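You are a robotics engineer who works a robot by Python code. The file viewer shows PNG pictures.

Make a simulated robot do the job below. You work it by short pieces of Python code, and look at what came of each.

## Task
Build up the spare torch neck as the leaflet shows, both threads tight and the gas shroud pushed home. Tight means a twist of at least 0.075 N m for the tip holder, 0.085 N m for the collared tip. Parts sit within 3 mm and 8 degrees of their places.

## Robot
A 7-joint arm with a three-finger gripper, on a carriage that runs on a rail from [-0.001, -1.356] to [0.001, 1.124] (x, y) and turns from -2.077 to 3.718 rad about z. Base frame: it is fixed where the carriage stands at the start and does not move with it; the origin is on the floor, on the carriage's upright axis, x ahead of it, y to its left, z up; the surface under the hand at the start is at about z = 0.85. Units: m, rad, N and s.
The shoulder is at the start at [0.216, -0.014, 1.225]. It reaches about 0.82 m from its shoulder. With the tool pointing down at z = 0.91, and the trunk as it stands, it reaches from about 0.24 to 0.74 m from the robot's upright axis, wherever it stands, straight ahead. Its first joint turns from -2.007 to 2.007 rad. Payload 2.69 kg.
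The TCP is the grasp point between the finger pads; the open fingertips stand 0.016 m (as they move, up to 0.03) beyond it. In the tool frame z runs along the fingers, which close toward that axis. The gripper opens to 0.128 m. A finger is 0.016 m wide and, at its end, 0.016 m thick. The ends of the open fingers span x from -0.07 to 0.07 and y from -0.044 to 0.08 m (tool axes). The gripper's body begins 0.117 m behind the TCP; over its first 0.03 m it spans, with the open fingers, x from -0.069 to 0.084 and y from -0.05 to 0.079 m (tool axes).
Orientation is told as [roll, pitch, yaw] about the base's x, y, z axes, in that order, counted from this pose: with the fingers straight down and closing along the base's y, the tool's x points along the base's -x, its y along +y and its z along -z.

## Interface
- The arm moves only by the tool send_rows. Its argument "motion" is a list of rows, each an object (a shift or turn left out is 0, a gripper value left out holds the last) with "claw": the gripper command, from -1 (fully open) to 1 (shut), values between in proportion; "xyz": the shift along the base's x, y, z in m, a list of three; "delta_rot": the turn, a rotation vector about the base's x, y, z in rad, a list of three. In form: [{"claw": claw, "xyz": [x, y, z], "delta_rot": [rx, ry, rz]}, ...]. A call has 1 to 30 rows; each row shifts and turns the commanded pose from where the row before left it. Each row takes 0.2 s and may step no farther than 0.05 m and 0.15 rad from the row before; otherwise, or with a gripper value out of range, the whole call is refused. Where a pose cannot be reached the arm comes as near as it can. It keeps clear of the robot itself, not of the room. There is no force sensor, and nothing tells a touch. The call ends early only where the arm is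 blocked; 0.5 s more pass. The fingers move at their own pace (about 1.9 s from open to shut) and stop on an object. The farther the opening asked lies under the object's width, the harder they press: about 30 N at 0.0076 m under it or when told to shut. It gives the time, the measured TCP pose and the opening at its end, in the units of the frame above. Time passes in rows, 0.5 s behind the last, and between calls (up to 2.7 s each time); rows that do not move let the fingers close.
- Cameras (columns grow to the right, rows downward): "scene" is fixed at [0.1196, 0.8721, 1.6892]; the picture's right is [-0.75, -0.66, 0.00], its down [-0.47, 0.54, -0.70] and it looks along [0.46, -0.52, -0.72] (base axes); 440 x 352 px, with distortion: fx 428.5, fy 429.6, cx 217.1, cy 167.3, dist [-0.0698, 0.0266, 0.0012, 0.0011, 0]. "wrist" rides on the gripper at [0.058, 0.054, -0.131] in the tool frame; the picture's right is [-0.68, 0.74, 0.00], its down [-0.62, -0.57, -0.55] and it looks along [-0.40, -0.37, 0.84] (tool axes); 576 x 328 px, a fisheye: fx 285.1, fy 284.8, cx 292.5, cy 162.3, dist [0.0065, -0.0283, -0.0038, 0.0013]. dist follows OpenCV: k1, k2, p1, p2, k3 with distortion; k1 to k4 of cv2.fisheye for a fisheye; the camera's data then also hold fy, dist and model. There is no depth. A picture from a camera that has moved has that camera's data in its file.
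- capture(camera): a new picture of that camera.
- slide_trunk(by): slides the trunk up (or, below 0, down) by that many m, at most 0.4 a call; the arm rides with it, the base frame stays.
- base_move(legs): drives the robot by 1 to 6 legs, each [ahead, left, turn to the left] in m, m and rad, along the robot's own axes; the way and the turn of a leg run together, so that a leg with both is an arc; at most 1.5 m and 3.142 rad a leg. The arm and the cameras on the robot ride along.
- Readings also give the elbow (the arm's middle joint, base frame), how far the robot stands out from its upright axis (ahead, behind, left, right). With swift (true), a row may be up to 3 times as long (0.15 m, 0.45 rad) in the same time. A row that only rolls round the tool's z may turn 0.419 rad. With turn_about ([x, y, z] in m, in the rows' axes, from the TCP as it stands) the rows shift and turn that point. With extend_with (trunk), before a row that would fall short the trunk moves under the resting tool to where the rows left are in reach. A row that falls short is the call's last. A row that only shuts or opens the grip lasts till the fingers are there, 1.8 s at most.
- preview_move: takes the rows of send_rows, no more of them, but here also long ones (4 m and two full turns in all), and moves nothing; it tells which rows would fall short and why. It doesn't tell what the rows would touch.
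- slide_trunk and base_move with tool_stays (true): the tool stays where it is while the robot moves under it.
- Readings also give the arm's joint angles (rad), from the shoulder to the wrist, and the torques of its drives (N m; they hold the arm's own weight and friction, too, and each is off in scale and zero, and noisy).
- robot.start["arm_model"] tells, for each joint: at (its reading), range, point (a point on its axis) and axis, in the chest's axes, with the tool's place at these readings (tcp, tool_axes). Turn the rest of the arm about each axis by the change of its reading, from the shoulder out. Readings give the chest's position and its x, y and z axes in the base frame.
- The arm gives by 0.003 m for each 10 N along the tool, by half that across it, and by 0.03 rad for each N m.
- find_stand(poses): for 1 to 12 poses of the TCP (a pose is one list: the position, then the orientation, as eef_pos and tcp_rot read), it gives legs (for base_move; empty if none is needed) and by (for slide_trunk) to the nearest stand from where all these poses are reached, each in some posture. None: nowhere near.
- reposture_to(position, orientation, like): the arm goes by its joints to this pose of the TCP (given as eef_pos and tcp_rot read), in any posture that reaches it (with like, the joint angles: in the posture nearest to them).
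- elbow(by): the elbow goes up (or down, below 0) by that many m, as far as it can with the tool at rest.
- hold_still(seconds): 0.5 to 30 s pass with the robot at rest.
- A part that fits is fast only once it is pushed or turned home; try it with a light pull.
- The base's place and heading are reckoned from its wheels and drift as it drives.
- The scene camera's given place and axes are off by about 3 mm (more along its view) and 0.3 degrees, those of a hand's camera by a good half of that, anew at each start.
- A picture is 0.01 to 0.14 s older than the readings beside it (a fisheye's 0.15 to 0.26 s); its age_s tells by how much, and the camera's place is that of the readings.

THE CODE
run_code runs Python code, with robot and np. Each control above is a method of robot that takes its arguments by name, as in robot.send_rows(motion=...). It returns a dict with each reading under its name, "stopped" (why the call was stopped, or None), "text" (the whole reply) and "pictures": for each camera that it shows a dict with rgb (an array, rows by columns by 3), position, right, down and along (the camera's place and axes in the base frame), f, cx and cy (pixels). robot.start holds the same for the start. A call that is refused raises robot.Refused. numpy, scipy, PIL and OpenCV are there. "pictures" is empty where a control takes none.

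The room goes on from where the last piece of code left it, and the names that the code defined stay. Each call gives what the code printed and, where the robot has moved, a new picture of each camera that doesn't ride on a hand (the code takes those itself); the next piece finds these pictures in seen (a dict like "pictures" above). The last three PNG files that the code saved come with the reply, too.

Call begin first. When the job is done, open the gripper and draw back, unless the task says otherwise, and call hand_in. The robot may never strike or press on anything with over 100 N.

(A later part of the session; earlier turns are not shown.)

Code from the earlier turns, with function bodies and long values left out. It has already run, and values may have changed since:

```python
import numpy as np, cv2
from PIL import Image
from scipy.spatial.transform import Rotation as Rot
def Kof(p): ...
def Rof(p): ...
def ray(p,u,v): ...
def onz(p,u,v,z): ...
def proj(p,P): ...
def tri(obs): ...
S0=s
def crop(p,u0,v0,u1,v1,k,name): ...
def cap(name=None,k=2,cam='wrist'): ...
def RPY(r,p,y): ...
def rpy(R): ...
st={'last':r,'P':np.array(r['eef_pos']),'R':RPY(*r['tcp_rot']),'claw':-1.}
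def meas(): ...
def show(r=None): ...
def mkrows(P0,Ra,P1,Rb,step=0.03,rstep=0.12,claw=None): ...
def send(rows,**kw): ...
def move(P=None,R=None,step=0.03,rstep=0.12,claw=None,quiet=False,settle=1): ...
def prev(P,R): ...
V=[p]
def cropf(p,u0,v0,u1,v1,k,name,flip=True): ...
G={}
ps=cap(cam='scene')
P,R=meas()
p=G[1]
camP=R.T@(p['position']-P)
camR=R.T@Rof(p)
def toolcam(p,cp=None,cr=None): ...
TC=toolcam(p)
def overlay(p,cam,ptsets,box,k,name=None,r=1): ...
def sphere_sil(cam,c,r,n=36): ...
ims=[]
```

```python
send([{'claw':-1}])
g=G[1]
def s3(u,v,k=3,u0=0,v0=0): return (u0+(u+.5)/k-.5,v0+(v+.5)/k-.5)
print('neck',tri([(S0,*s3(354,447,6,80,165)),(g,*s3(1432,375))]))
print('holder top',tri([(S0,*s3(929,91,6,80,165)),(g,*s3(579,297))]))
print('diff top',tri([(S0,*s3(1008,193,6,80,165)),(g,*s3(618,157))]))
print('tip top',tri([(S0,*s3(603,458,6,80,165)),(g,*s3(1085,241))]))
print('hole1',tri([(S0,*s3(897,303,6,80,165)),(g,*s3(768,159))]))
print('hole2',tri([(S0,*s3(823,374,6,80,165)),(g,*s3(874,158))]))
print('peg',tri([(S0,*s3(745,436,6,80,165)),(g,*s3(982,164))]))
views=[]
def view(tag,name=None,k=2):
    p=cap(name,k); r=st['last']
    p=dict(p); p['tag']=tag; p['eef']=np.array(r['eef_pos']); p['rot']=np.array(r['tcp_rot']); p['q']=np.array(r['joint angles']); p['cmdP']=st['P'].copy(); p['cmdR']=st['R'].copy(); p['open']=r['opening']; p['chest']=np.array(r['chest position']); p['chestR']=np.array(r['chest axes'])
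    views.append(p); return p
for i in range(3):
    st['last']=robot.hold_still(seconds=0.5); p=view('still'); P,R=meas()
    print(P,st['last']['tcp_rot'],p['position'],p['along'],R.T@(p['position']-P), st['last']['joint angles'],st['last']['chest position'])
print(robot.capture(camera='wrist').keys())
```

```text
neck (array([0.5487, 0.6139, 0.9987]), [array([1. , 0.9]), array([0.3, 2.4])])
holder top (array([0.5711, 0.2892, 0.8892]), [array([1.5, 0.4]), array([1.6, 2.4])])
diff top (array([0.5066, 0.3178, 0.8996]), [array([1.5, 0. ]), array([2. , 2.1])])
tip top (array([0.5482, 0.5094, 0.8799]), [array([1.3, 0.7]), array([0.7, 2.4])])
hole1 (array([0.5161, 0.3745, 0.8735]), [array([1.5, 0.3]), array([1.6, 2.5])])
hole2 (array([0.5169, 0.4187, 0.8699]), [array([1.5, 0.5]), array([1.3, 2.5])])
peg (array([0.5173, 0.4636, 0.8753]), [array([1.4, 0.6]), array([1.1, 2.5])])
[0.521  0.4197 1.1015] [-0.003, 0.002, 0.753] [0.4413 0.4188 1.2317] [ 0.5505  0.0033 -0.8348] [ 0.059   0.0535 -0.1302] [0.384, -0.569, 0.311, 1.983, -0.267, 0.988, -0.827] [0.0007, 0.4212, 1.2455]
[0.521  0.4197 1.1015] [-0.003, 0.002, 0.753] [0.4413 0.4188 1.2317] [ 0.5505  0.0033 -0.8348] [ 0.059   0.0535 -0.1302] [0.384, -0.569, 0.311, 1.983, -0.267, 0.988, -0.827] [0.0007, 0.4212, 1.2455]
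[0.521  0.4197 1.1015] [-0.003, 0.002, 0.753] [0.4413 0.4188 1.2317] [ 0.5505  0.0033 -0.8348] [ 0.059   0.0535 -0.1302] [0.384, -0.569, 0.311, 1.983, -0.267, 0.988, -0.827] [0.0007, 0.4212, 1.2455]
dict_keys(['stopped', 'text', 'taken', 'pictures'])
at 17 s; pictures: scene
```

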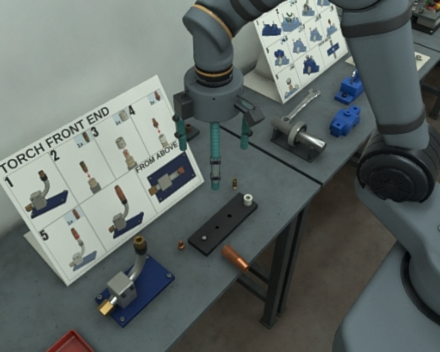

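```python
move([0.549,0.614,1.10],RPY(0,0,0.75),quiet=True)
ims=[]
def pv(p):
    R=RPY(*p['rot']); print(p['tag'],'cmd',p['cmdP'],'eef-cmd',(p['eef']-p['cmdP'])*1e3,'rot-cmd',Rot.from_matrix(R@p['cmdR'].T).as_rotvec()*1e3,'cam in tool',R.T@(p['position']-p['eef'])*1e3,'cam in cmd',p['cmdR'].T@(p['position']-p['cmdP'])*1e3)
for yaw in [0.75,2.3,0.75,-0.8,-2.4]:
    move([0.549,0.614,1.045],RPY(0,0,yaw),quiet=True,settle=2)
    p=view('neck'); pv(p); ims.append(p['rgb'])
show()
Image.fromarray(np.vstack([np.hstack(ims[1:3]),np.hstack(ims[3:5])])).resize((1728,984),Image.BICUBIC).save('a.png')
```

```text
neck cmd [0.549 0.614 1.045] eef-cmd [-1.1  0.4  0.9] rot-cmd [-2.2399 -3.4616  2.998 ] cam in tool [  57.7837   53.2045 -131.6717] cam in cmd [  58.6083   54.5993 -132.3   ]
neck cmd [0.549 0.614 1.045] eef-cmd [-0.9  0.7  0.7] rot-cmd [ 5.3481 -5.9496  6.    ] cam in tool [  60.2501   52.4966 -130.9242] cam in cmd [  59.4486   53.3846 -131.2   ]
neck cmd [0.549 0.614 1.045] eef-cmd [-0.5  0.5  1.1] rot-cmd [-2.9254 -2.728   1.    ] cam in tool [  58.1346   52.2351 -131.81  ] cam in cmd [  58.2124   53.4104 -132.7   ]
neck cmd [0.549 0.614 1.045] eef-cmd [-0.3  1.3  0.6] rot-cmd [-2.7683  4.2821  1.0025] cam in tool [  59.3447   53.0626 -131.1077] cam in cmd [  60.4091   54.3488 -131.5   ]
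neck cmd [0.549 0.614 1.045] eef-cmd [-1.1  0.5  0.1] rot-cmd [ 3.8108  6.203  -0.007 ] cam in tool [  58.9146   54.1028 -131.2   ] cam in cmd [  58.7027   53.9082 -130.8   ]
t 32.3 pos [0.5479, 0.6145, 1.0451] rot [-0.007, -0.002, -2.4] open 0.1275 stopped None 
  q [-0.262, -0.161, 0.565, 1.81, -0.229, 0.895, 2.58] tau [-0.25, -0.23, -13.13, -4.59, -0.15, 0.01, -0.07]
at 32 s; pictures: scene, a.png
```

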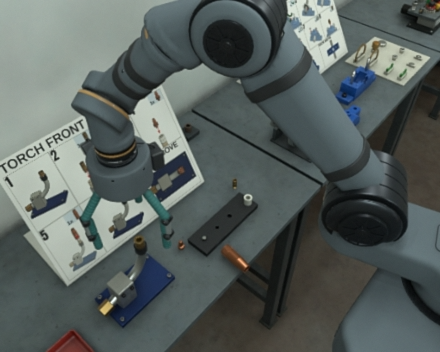

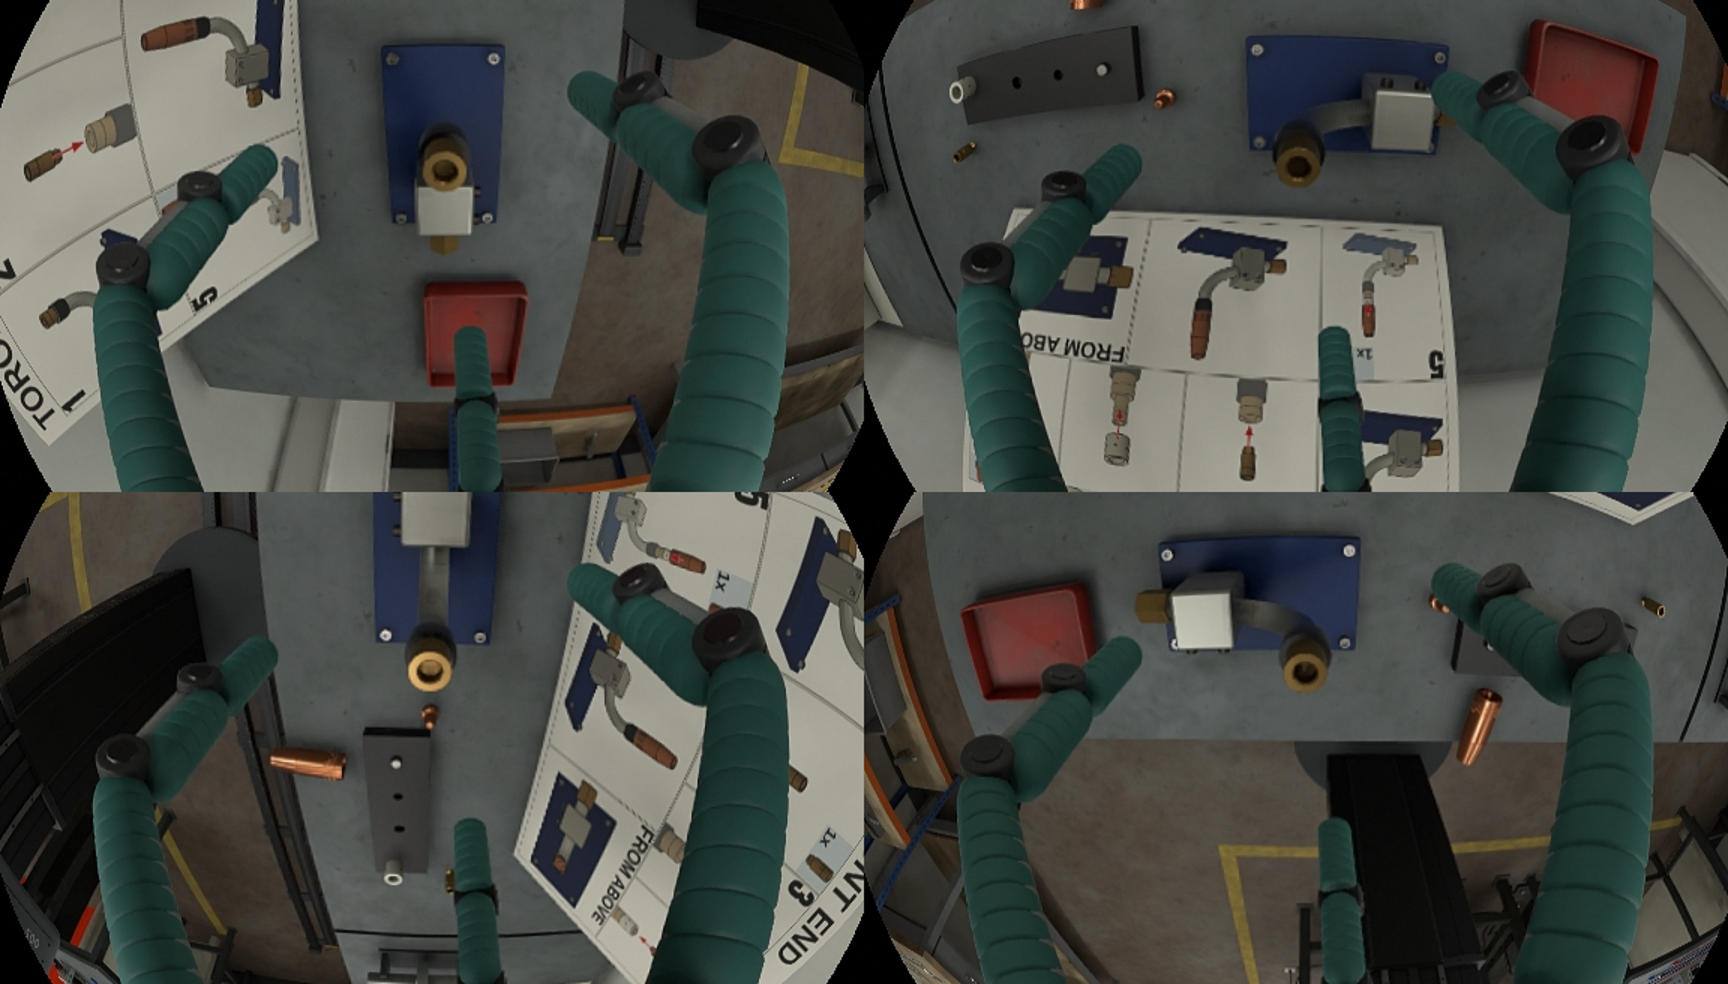

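```python
def circ(c,r,n=40,ax=(0,0,1)):
    ax=np.array(ax,float);ax/=np.linalg.norm(ax)
    a=np.cross(ax,[0.,1,0.01]);a/=np.linalg.norm(a);b=np.cross(ax,a)
    t=np.linspace(0,2*np.pi,n,endpoint=False); return np.array(c)+r*(np.outer(np.cos(t),a)+np.outer(np.sin(t),b))
def zoom(p,X,h=28,k=10,sets=(),cam=None,gain=1.0):
    cam=cam or p
    u,v=np.round(proj(cam,X)[0]).astype(int)
    q=dict(p); q['rgb']=np.clip(p['rgb']*gain,0,255).astype(np.uint8)
    return overlay(q,cam,sets,(u-h,v-h,u+h,v+h),k),(u-h,v-h)
def tile(ims,n,name):
    ims=list(ims)
    while len(ims)%n: ims.append(np.zeros_like(ims[0]))
    Image.fromarray(np.vstack([np.hstack(ims[i:i+n]) for i in range(0,len(ims),n)])).save(name)
NV=[p for p in views if p['tag']=='neck']
N=np.array([0.5487,0.6139,0.9987])
zs=[zoom(p,N,gain=1.4) for p in NV]
print([z[1] for z in zs]); tile([z[0] for z in zs],3,'a.png')
```

```text
[(np.int64(264), np.int64(88)), (np.int64(267), np.int64(88)), (np.int64(265), np.int64(86)), (np.int64(265), np.int64(91)), (np.int64(265), np.int64(88))]
at 32 s; pictures: a.png
```

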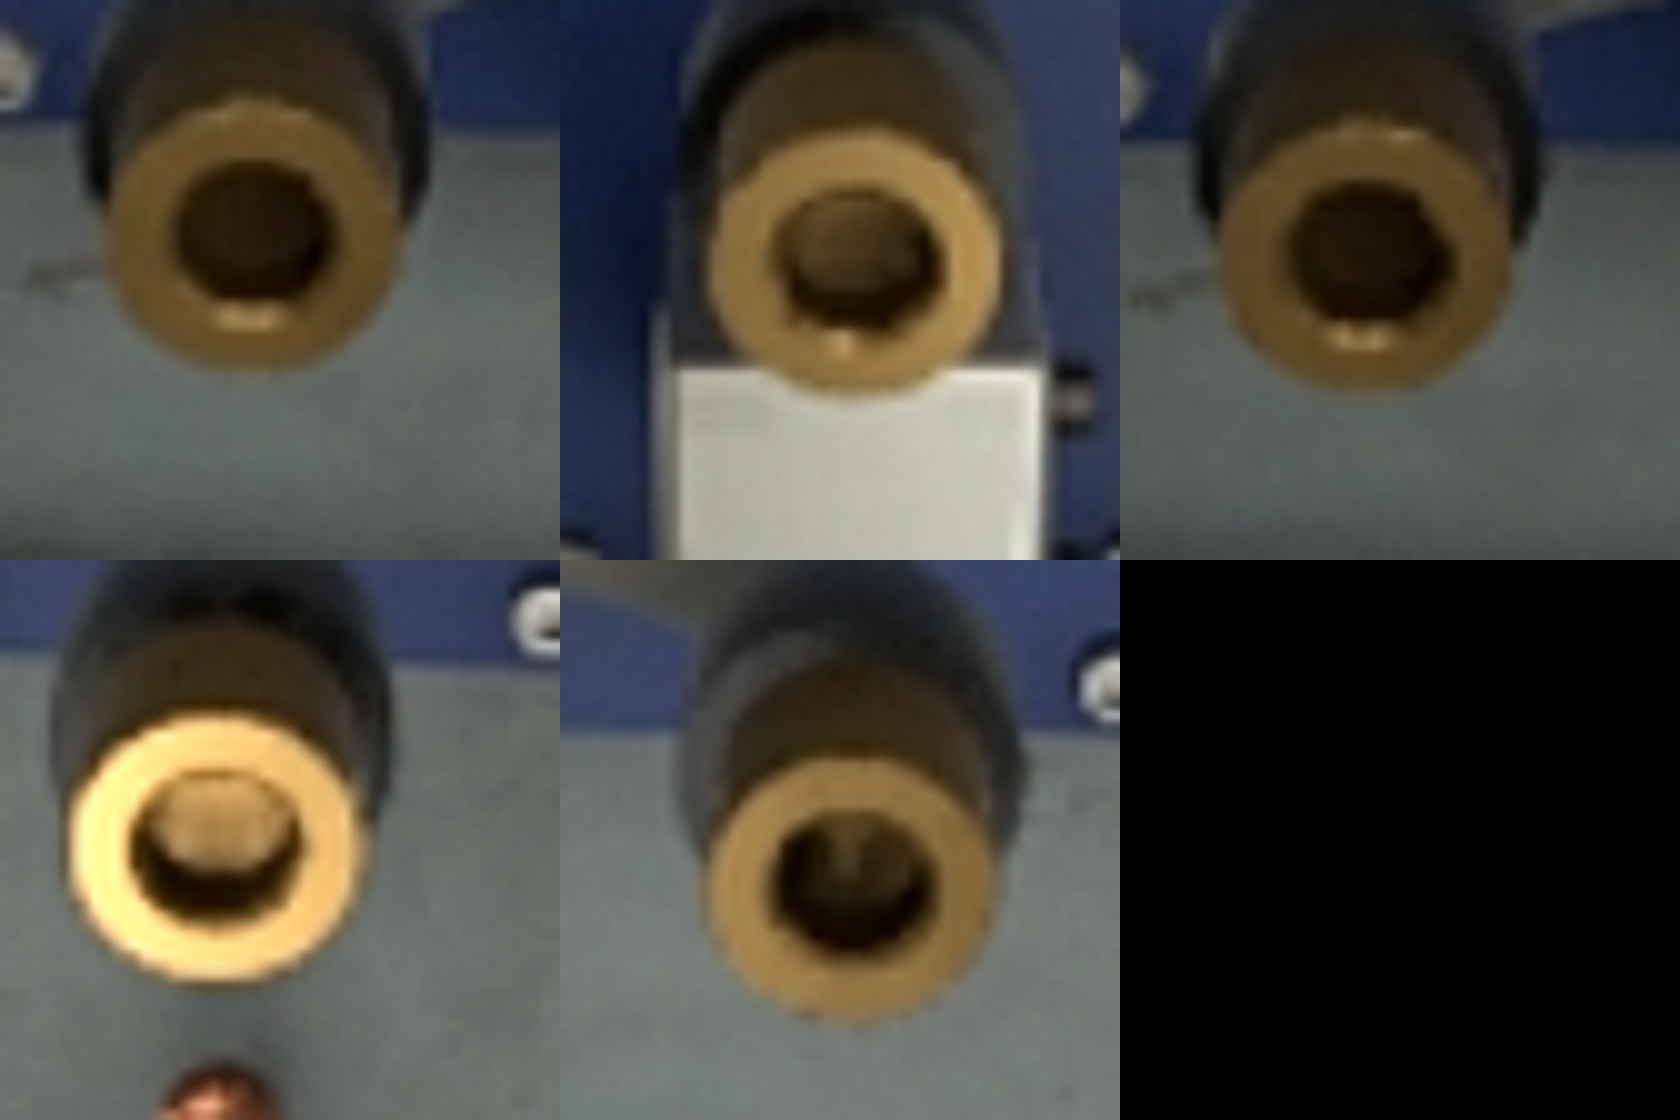

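```python
move([0.549,0.614,1.07],RPY(0,0,-2.4),quiet=True)
move([0.53,0.49,1.07],RPY(0,0,-2.4),quiet=True,claw=-0.3,settle=2)
pv(view('s'))
ims=[]
for Pp,yaw in [([0.553,0.505,0.96],-2.4),([0.553,0.505,0.96],0.75),([0.44,0.45,0.96],0.75),([0.44,0.45,0.96],-2.4),([0.515,0.31,0.97],-2.4),([0.578,0.282,0.96],-2.4),([0.578,0.282,0.96],-0.8),([0.578,0.282,0.96],0.75),([0.578,0.282,0.96],2.3)]:
    move(Pp,RPY(0,0,yaw),quiet=True,settle=2)
    p=view('s'); pv(p); ims.append(p['rgb'])
tile(ims,3,'a.png')
show()
```

```text
s cmd [0.53 0.49 1.07] eef-cmd [-0.2  1.1  0.6] rot-cmd [2.9455 2.7063 3.    ] cam in tool [  57.8631   54.2909 -132.2182] cam in cmd [  58.6228   53.6993 -132.6   ]
s cmd [0.553 0.505 0.96 ] eef-cmd [-0.7  2.2 -0.3] rot-cmd [4.4223 4.055  1.    ] cam in tool [  58.1007   55.2498 -132.3339] cam in cmd [  59.1266   53.8896 -131.7   ]
s cmd [0.553 0.505 0.96 ] eef-cmd [ 0.1 -1.6  1.5] rot-cmd [  13.177    -8.2905 1775.9254] cam in tool [  59.7668   54.1399 -131.4027] cam in cmd [  42.5776  -72.4043 -131.8   ]
s cmd [0.44 0.45 0.96] eef-cmd [90.6 42.7  1.9] rot-cmd [  16.3969   -4.5966 1780.9283] cam in tool [  59.0568   52.3211 -130.2027] cam in cmd [ -56.2926 -101.0966 -131.    ]
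s cmd [0.44 0.45 0.96] eef-cmd [90.8 41.   2. ] rot-cmd [ -18.8128    8.0727 1774.8831] cam in tool [  57.7623   53.3396 -129.7716] cam in cmd [ 135.764   -38.5092 -130.4   ]
s cmd [0.515 0.31  0.97 ] eef-cmd [91.1 44.8  3.1] rot-cmd [ -13.8663    1.4312 1782.9634] cam in tool [  58.5503   53.2088 -131.6187] cam in cmd [ 137.0468  -41.5381 -133.9   ]
s cmd [0.578 0.282 0.96 ] eef-cmd [91.1 42.9  1.7] rot-cmd [ -14.9978    1.389  1778.9583] cam in tool [  57.5101   53.2833 -131.2655] cam in cmd [ 136.3044  -39.0991 -132.1   ]
s cmd [0.578 0.282 0.96 ] eef-cmd [92.1 42.3  1.6] rot-cmd [   0.3005  -16.0725 1779.9603] cam in tool [  58.9927   55.3898 -132.3943] cam in cmd [   7.8538   24.4953 -133.1   ]
s cmd [0.578 0.282 0.96 ] eef-cmd [91.9 42.6  1.8] rot-cmd [  18.8938   -7.8979 1776.883 ] cam in tool [  58.9872   53.7558 -131.7948] cam in cmd [ -55.1388 -102.4818 -132.2   ]
s cmd [0.578 0.282 0.96 ] eef-cmd [91.  44.   1.4] rot-cmd [  8.6991   4.7409 375.9789] cam in tool [  58.6383   56.1561 -131.0587] cam in cmd [ 104.268   -66.4187 -131.7   ]
t 57.1 pos [0.669, 0.326, 0.9614] rot [-0.004, -0.009, 2.676] open 0.0831 stopped None 
  q [0.689, -0.693, 1.093, 1.04, -0.323, 1.192, -3.002] tau [-0.1, 0.42, -18.12, -4.87, 0.0, 0.01, -0.07]
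at 57 s; pictures: scene, a.png
```

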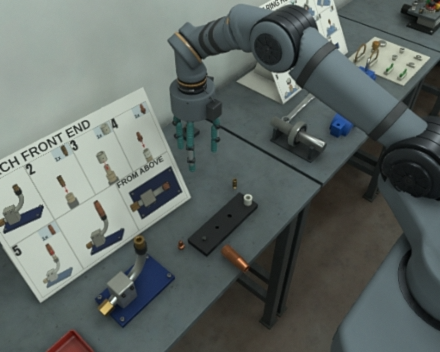

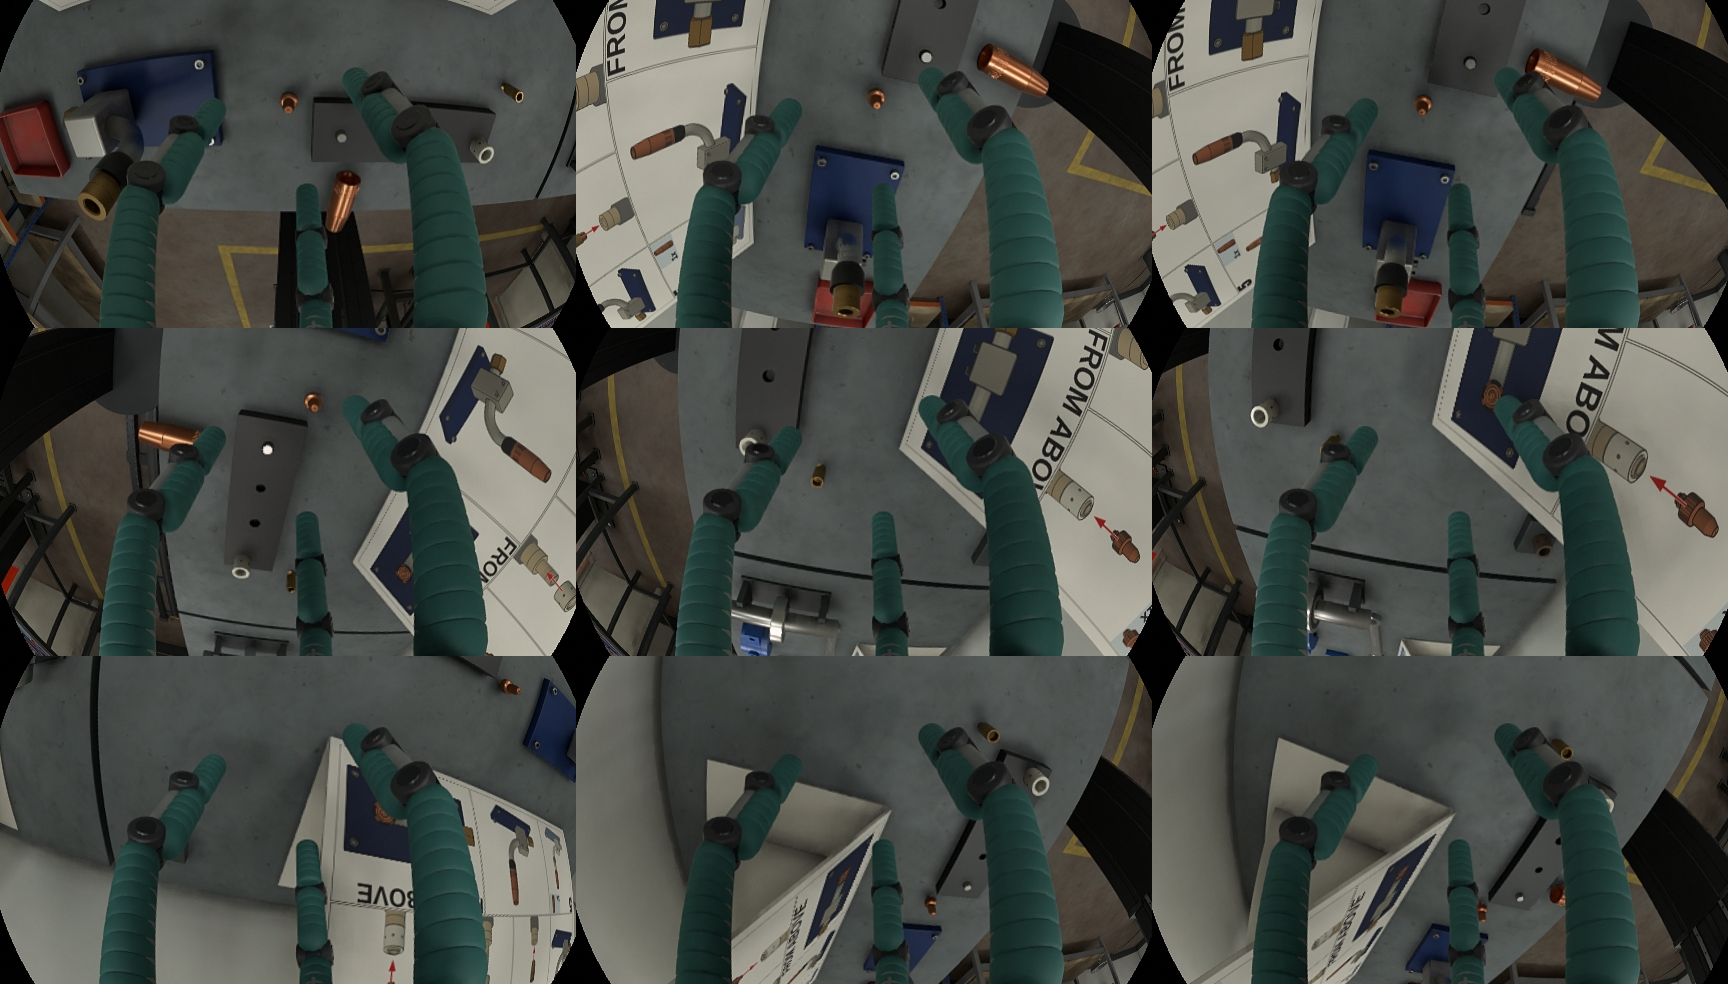

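```python
print(st['last']['text'])
s1=seen['scene']
crop(s1,0,70,250,320,5,'a.png')
crop(S0,0,70,250,320,5,'b.png')
```

```text
time_s: 57.1
eef_pos: [0.669, 0.326, 0.9614]
tcp_rot: [-0.004, -0.009, 2.676]
opening: 0.0831
joint angles: [0.689, -0.693, 1.093, 1.04, -0.323, 1.192, -3.002]
joint torques: [-0.1, 0.42, -18.12, -4.87, 0.0, 0.01, -0.07]
elbow: [0.4502, 0.3251, 1.3353]
out of reach, approached as far as the arm can: row 2 (row 2: joint 7 at its end (1 is at the shoulder); short by 0.001 m and 0.087 rad)
joints allow a turn about the tool's z of: [5.934, 0.0]
trunk travel left (down, up): [-0.849, 0.141]
robot x, y, heading: [0.0012, 0.4201, 0.006]
stands out: [0.735, 0.218, 0.913, 1.987]
chest position: [0.0017, 0.4198, 1.233]
chest axes: [[1.0, 0.0016, -0.0003], [-0.0016, 1.0, -0.0002], [0.0003, 0.0002, 1.0]]
at 57 s; pictures: a.png, b.png
```

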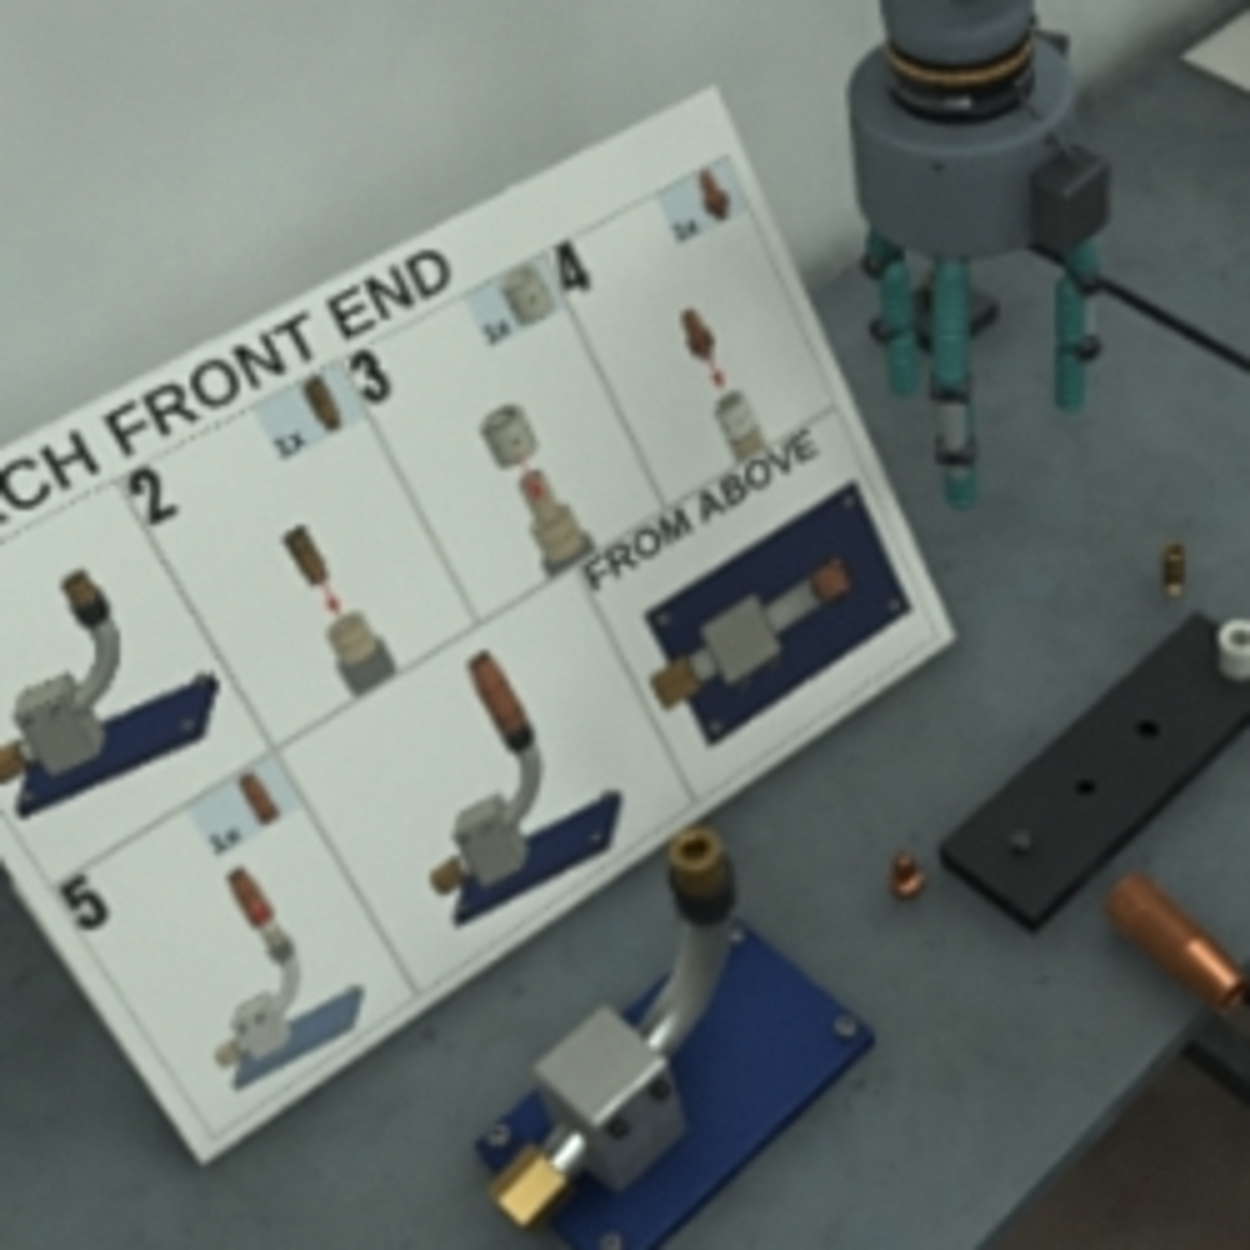

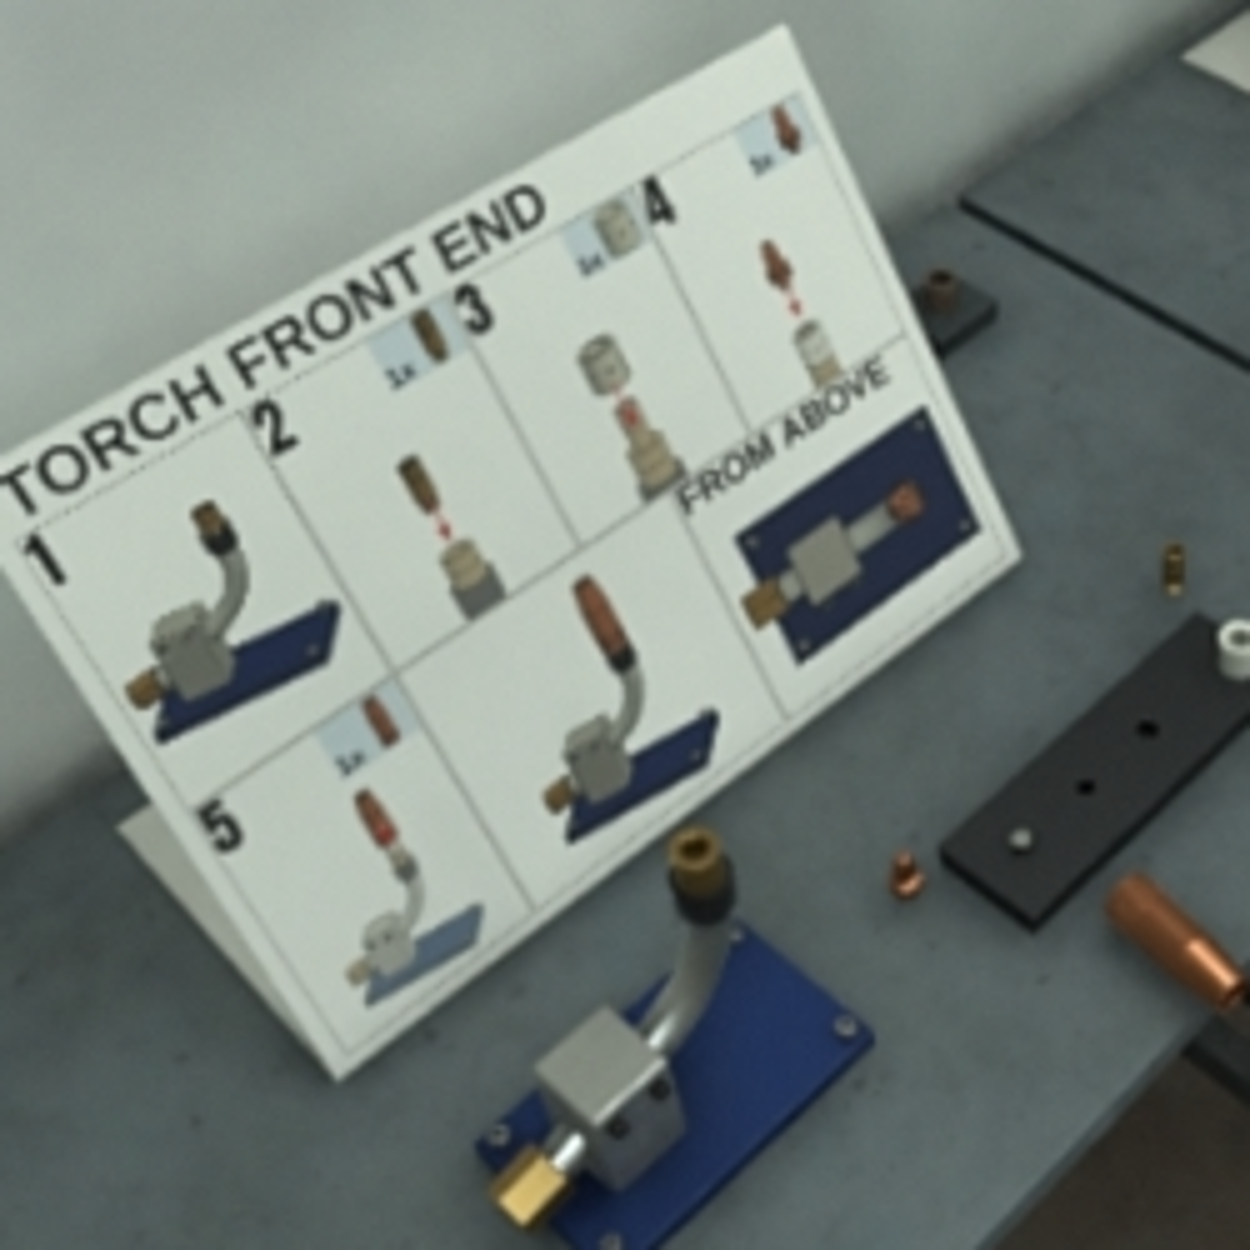

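```python
for n,a,b,z in [('br',(1021,553),(957,637),.853),('bl',(340,1081),(204,1164),.853),('tr',(783,24),(715,86),1.1)]:
    A=onz(S0,*s3(*a,5,0,70),z);B=onz(s1,*s3(*b,5,0,70),z);print(n,A,B,B-A)
def send(rows,tolP=0.006,tolR=0.04,**kw):
    for i in range(0,len(rows),30):
        ch=rows[i:i+30]
        r=robot.send_rows(motion=ch,**kw); st['last']=r
        for x in ch:
            st['P']=st['P']+np.array(x.get('xyz',[0,0,0])); st['R']=Rot.from_rotvec(x.get('delta_rot',[0,0,0])).as_matrix()@st['R']
            if 'claw' in x: st['claw']=x['claw']
        P,R=meas(); eP=np.linalg.norm(P-st['P']); eR=Rot.from_matrix(R@st['R'].T).magnitude()
        if r['stopped'] or 'out of reach' in r['text'] or 'short by' in r['text'] or eP>tolP or eR>tolR:
            print('HALT',eP,eR,r['stopped'],'\n',r['text']); st['P'],st['R']=P,R; raise RuntimeError('halt')
    return r
def q7(): return st['last']['joint angles'][6]
def goto(P=None,yaw=None,step=0.03,rstep=0.14,claw=None,settle=1,quiet=True):
    """tool straight down; yaw is unwrapped (st['yaw'])"""
    P=st['P'] if P is None else np.array(P,float); yaw=st['yaw'] if yaw is None else yaw
    dy=yaw-st['yaw']; assert abs(q7()-dy)<2.97,('joint 7',q7(),dy)
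    d=P-st['P']
    if np.linalg.norm(d)<1e-9 and rstep==0.14: rstep=0.3
    n=max(1,int(np.ceil(max(np.linalg.norm(d)/step,abs(dy)/rstep)-1e-9)))
    rows=[{'xyz':(d/n).tolist(),'delta_rot':[0,0,dy/n]} for i in range(n)]+[{'xyz':[0,0,0]} for i in range(settle)]
    if claw is not None: rows[0]['claw']=float(claw)
    r=send(rows); st['yaw']=yaw
    if not quiet: show()
    return r
st['P'],st['R']=meas()
move(st['P']+[-0.04,-0.02,0.04],quiet=True)
move([0.56,0.30,1.06],RPY(0,0,2.3),settle=2); st['yaw']=2.3
goto(yaw=0.75,quiet=False)
p=view('s','a.png');pv(p)
```

```text
br [0.6551 0.3195 0.853 ] [0.6402 0.384  0.853 ] [-0.0149  0.0644  0.    ]
bl [0.6663 0.7442 0.853 ] [0.677  0.8064 0.853 ] [0.0107 0.0623 0.    ]
tr [0.823  0.3021 1.1   ] [0.8088 0.3589 1.1   ] [-0.0142  0.0568  0.    ]
t 59.6 pos [0.5579, 0.298, 1.06] rot [-0.006, 0.0, 2.296] open 0.0831 stopped None 
  q [0.984, -1.004, 0.651, 1.559, -0.29, 1.087, -2.573] tau [-0.83, 0.13, -14.35, -5.15, -0.08, 0.02, -0.08]
t 61.3 pos [0.5584, 0.298, 1.0601] rot [-0.001, -0.005, 0.745] open 0.0831 stopped None 
  q [0.949, -0.96, 0.637, 1.581, -0.288, 1.079, -1.025] tau [-0.76, 0.32, -14.08, -5.22, -0.11, 0.03, -0.09]
s cmd [0.56 0.3  1.06] eef-cmd [-1.6 -2.   0.1] rot-cmd [ 2.6657 -4.3468 -5.0025] cam in tool [  57.5359   54.6268 -131.244 ] cam in cmd [  60.4506   54.6755 -131.    ]
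at 61 s; pictures: scene, a.png
```

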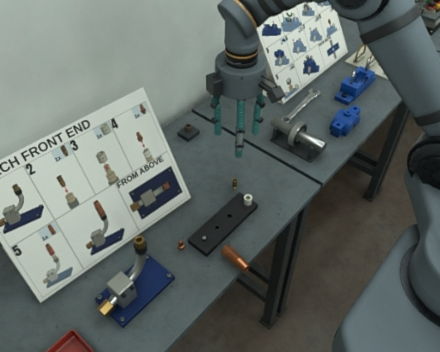

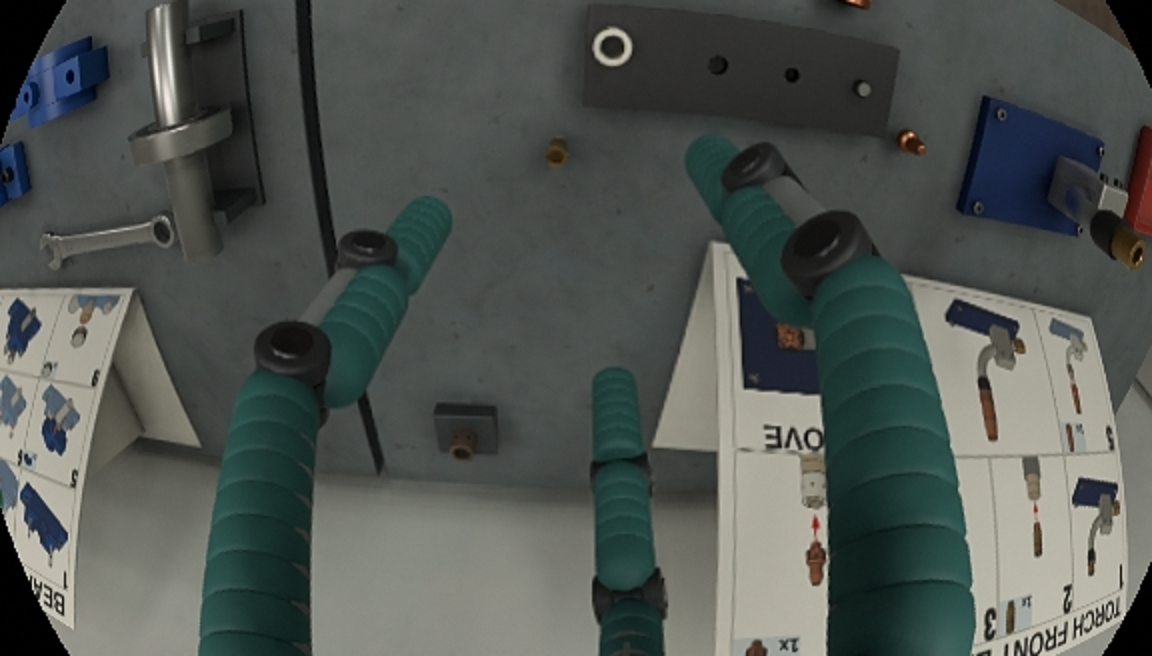

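```python
goto([0.52,0.32,1.14],claw=-0.3)
goto([0.56,0.76,1.14],settle=2,quiet=False)
pa=view('lf','a.png');pv(pa)
```

```text
t 66.5 pos [0.559, 0.7599, 1.1397] rot [0.001, -0.002, 0.749] open 0.0831 stopped None 
  q [-0.089, -0.667, 0.826, 0.859, -0.539, 1.751, -0.532] tau [-0.61, 0.71, -16.58, -5.84, -0.05, -0.08, -0.03]
lf cmd [0.56 0.76 1.14] eef-cmd [-1.  -0.1 -0.3] rot-cmd [ 2.0946 -0.7828 -0.999 ] cam in tool [  59.1208   51.2512 -133.2673] cam in cmd [  60.136    51.7857 -132.9   ]
at 66 s; pictures: scene, a.png
```

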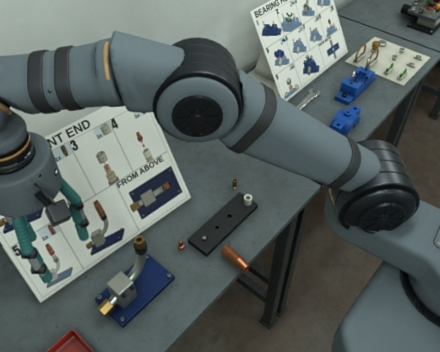

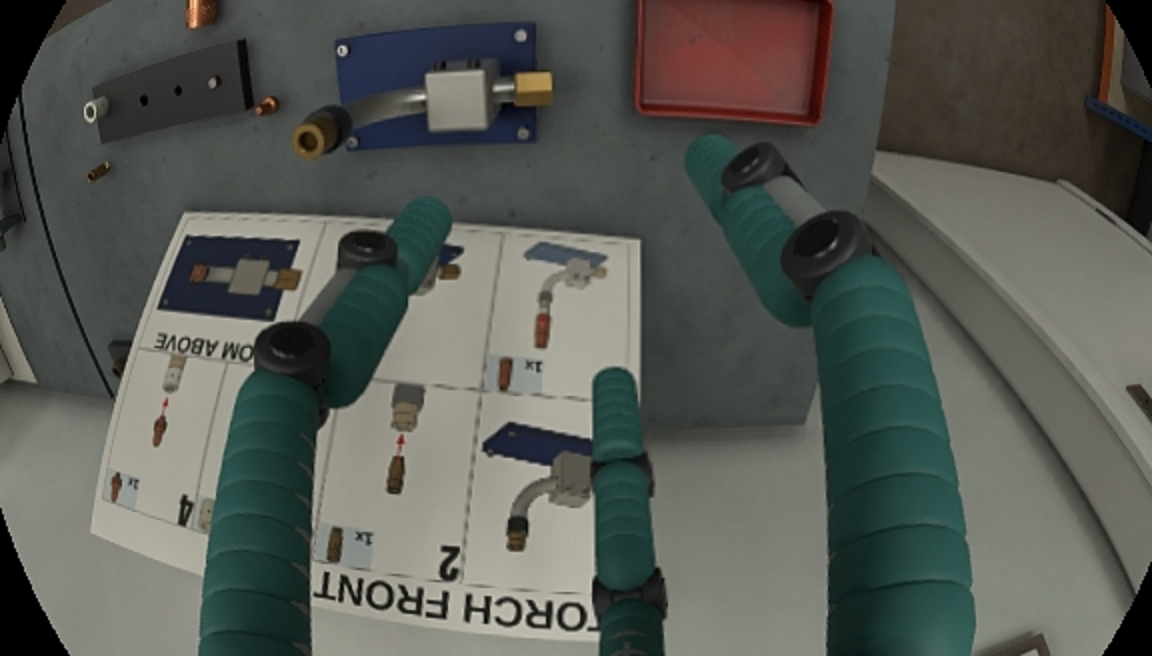

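```python
print(onz(pa,*s3(641,240,2),0.855),onz(pa,*s3(185,212,2),0.855),onz(pa,*s3(641,400,2),0.965),onz(pa,*s3(805,423,2),0.85))
def Ry(a): return Rot.from_rotvec([0,a,0]).as_matrix()
def Rz(a): return Rot.from_rotvec([0,0,a]).as_matrix()
def Rx(a): return Rot.from_rotvec([a,0,0]).as_matrix()
for tilt in [0.6,0.8]:
  for yw in [0.75,-0.8]:
    Rp=Rz(0.2)@Ry(-tilt)@RPY(0,0,yw)
    A=np.array([0.66,0.84,1.08]);B=np.array([0.727,0.84,0.95]);C=np.array([0.717,0.76,0.95])
    rows=mkrows(st['P'],st['R'],A,Rp,.2,.5)+mkrows(A,Rp,B,Rp,.2,.5)+mkrows(B,Rp,C,Rp,.2,.5)
    print(tilt,yw,robot.preview_move(motion=rows)['text'])
```

```text
[0.672  0.8032 0.855 ] [0.6309 0.3848 0.855 ] [0.746  0.7986 0.965 ] [0.8815 0.9952 0.85  ]
0.6 0.75 every row is in reach
0.6 -0.8 every row is in reach
0.8 0.75 every row is in reach
0.8 -0.8 every row is in reach
at 66 s; pictures: scene
```

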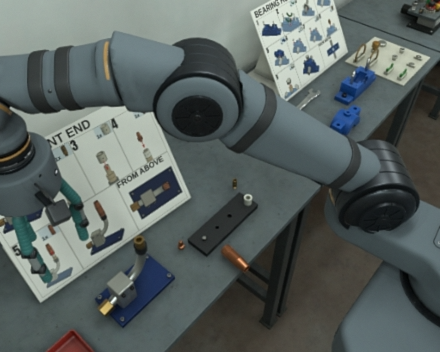

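```python
Rp=Rz(0.1)@Ry(-0.7)@RPY(0,0,-0.8)
move([0.65,0.845,1.09],Rp,claw=0.9,quiet=True)
move([0.726,0.845,0.95],Rp,step=0.02,settle=2)
p=view('lf','a.png')
```

```text
t 72.1 pos [0.7244, 0.8439, 0.951] rot [0.547, -0.468, -0.834] open 0.0068 stopped None 
  q [-0.044, -0.84, 1.51, 0.476, -0.962, 0.885, 1.792] tau [-0.02, -0.51, -19.9, -6.2, -0.94, -0.77, 0.02]
at 72 s; pictures: scene, a.png
```

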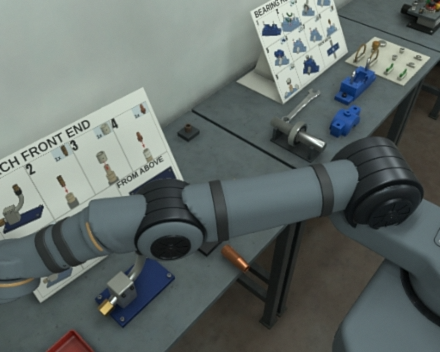

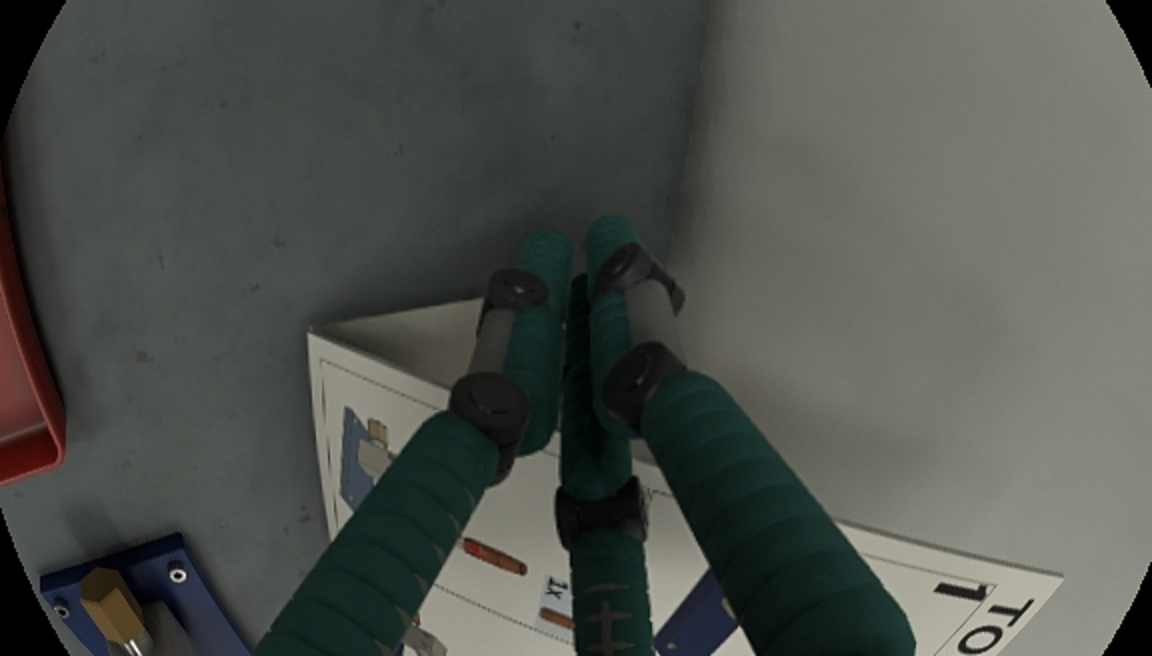

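```python
print(st['last']['elbow'])
move([0.722,0.79,0.95],Rp,step=0.006,settle=2)
print(st['last']['elbow'])
p=view('lf','a.png')
s2=cap(cam='scene')
crop(s2,0,60,250,320,4,'b.png')
```

```text
[0.4027, 0.6524, 1.2269]
t 74.6 pos [0.7213, 0.7893, 0.9489] rot [0.547, -0.468, -0.834] open 0.0066 stopped None 
  q [0.283, -1.155, 1.473, 0.56, -0.983, 0.836, 1.847] tau [-0.62, 0.77, -19.74, -5.91, -0.78, -0.44, -0.04]
[0.3955, 0.6042, 1.2353]
at 75 s; pictures: scene, a.png, b.png
```

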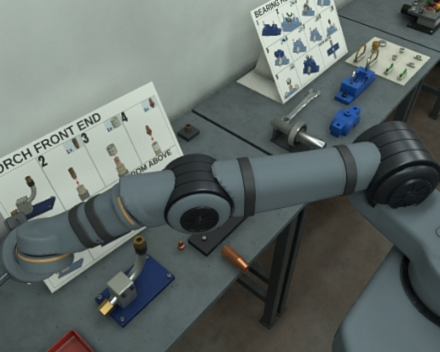

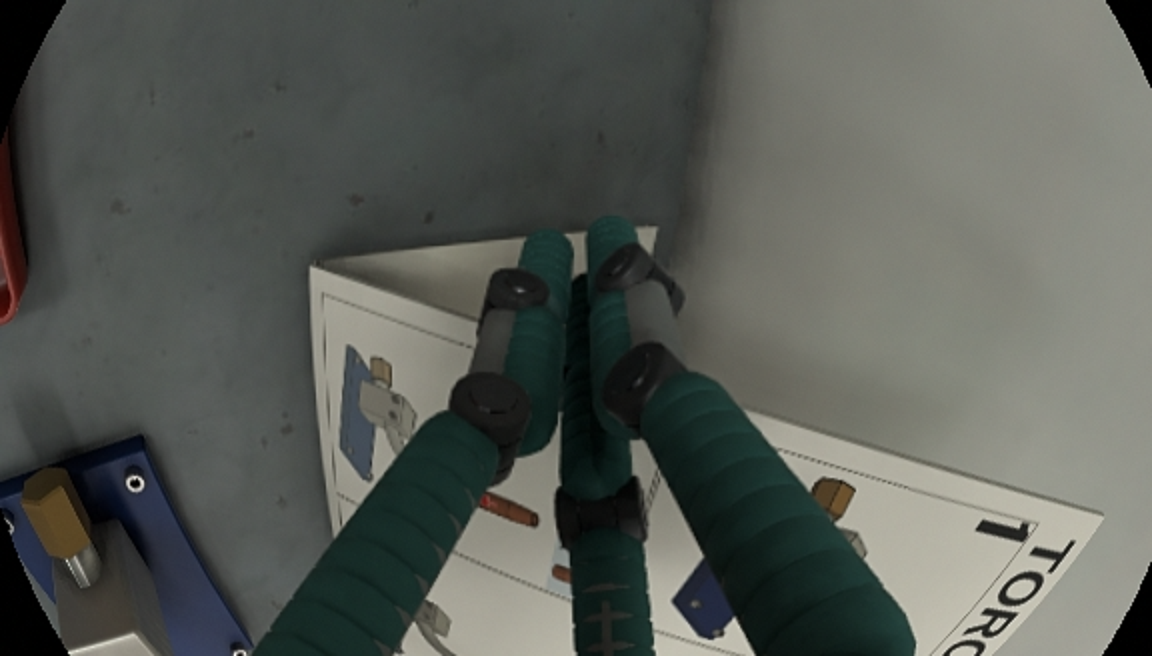

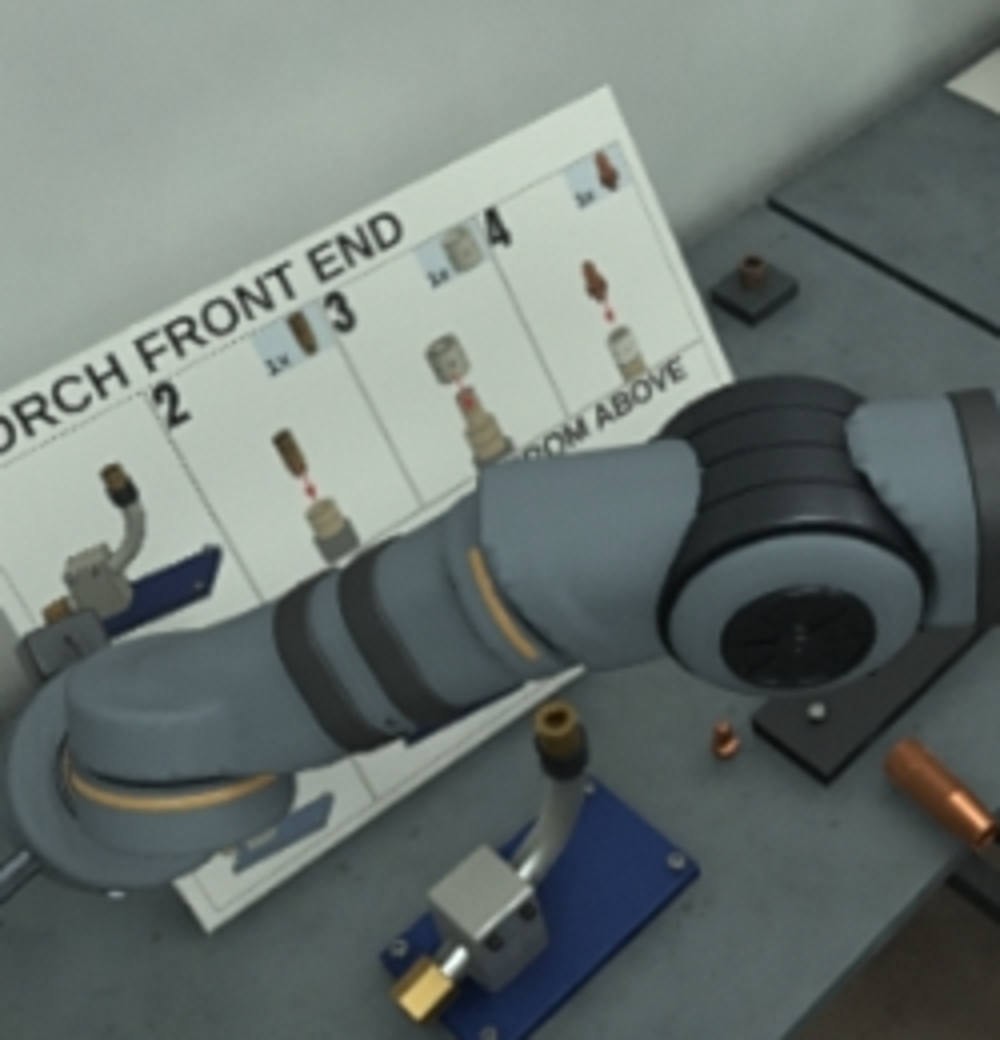

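```python
A=onz(s2,*s3(211,934,4,0,60),.853);B=onz(s2,*s3(607,85,4,0,60),1.1);print(A,B)
dy=0.7442-A[1]; print(dy)
move(st['P']+[-0.003,max(dy,-0.034),0],Rp,step=0.005,settle=2)
move(st['P']+[0,0.02,0],Rp,step=0.01,quiet=True)
move([0.62,0.78,1.10],Rp,quiet=True)
r=robot.reposture_to(position=[0.50,0.45,1.10],orientation=[0,0,0.75],like=[0.384,-0.569,0.309,1.984,-0.267,0.986,-0.824]) if False else None
move([0.54,0.66,1.13],RPY(0,0,0.0),quiet=True); st['yaw']=0.0
goto([0.50,0.42,1.10],yaw=0.75,claw=-0.3,quiet=False,settle=2)
s3_=cap(cam='scene')
a=np.hstack([S0['rgb'][60:330,:280],s3_['rgb'][60:330,:280]]);Image.fromarray(a).resize((1680,810),Image.BICUBIC).save('b.png')
```

```text
[0.6763 0.7768 0.853 ] [0.8113 0.3286 1.1   ]
-0.03255242877440878
t 76.5 pos [0.7181, 0.7563, 0.9495] rot [0.547, -0.468, -0.834] open 0.0072 stopped None 
  q [0.45, -1.304, 1.452, 0.606, -0.986, 0.799, 1.866] tau [-0.75, 0.64, -19.99, -5.95, -0.78, -0.49, -0.05]
t 84.1 pos [0.4991, 0.4189, 1.0995] rot [-0.003, -0.002, 0.752] open 0.0836 stopped None 
  q [1.1, -1.457, 0.524, 1.604, -0.326, 1.187, -0.717] tau [-0.5, 0.59, -13.3, -5.32, -0.12, 0.1, 0.01]
at 84 s; pictures: scene, b.png
```

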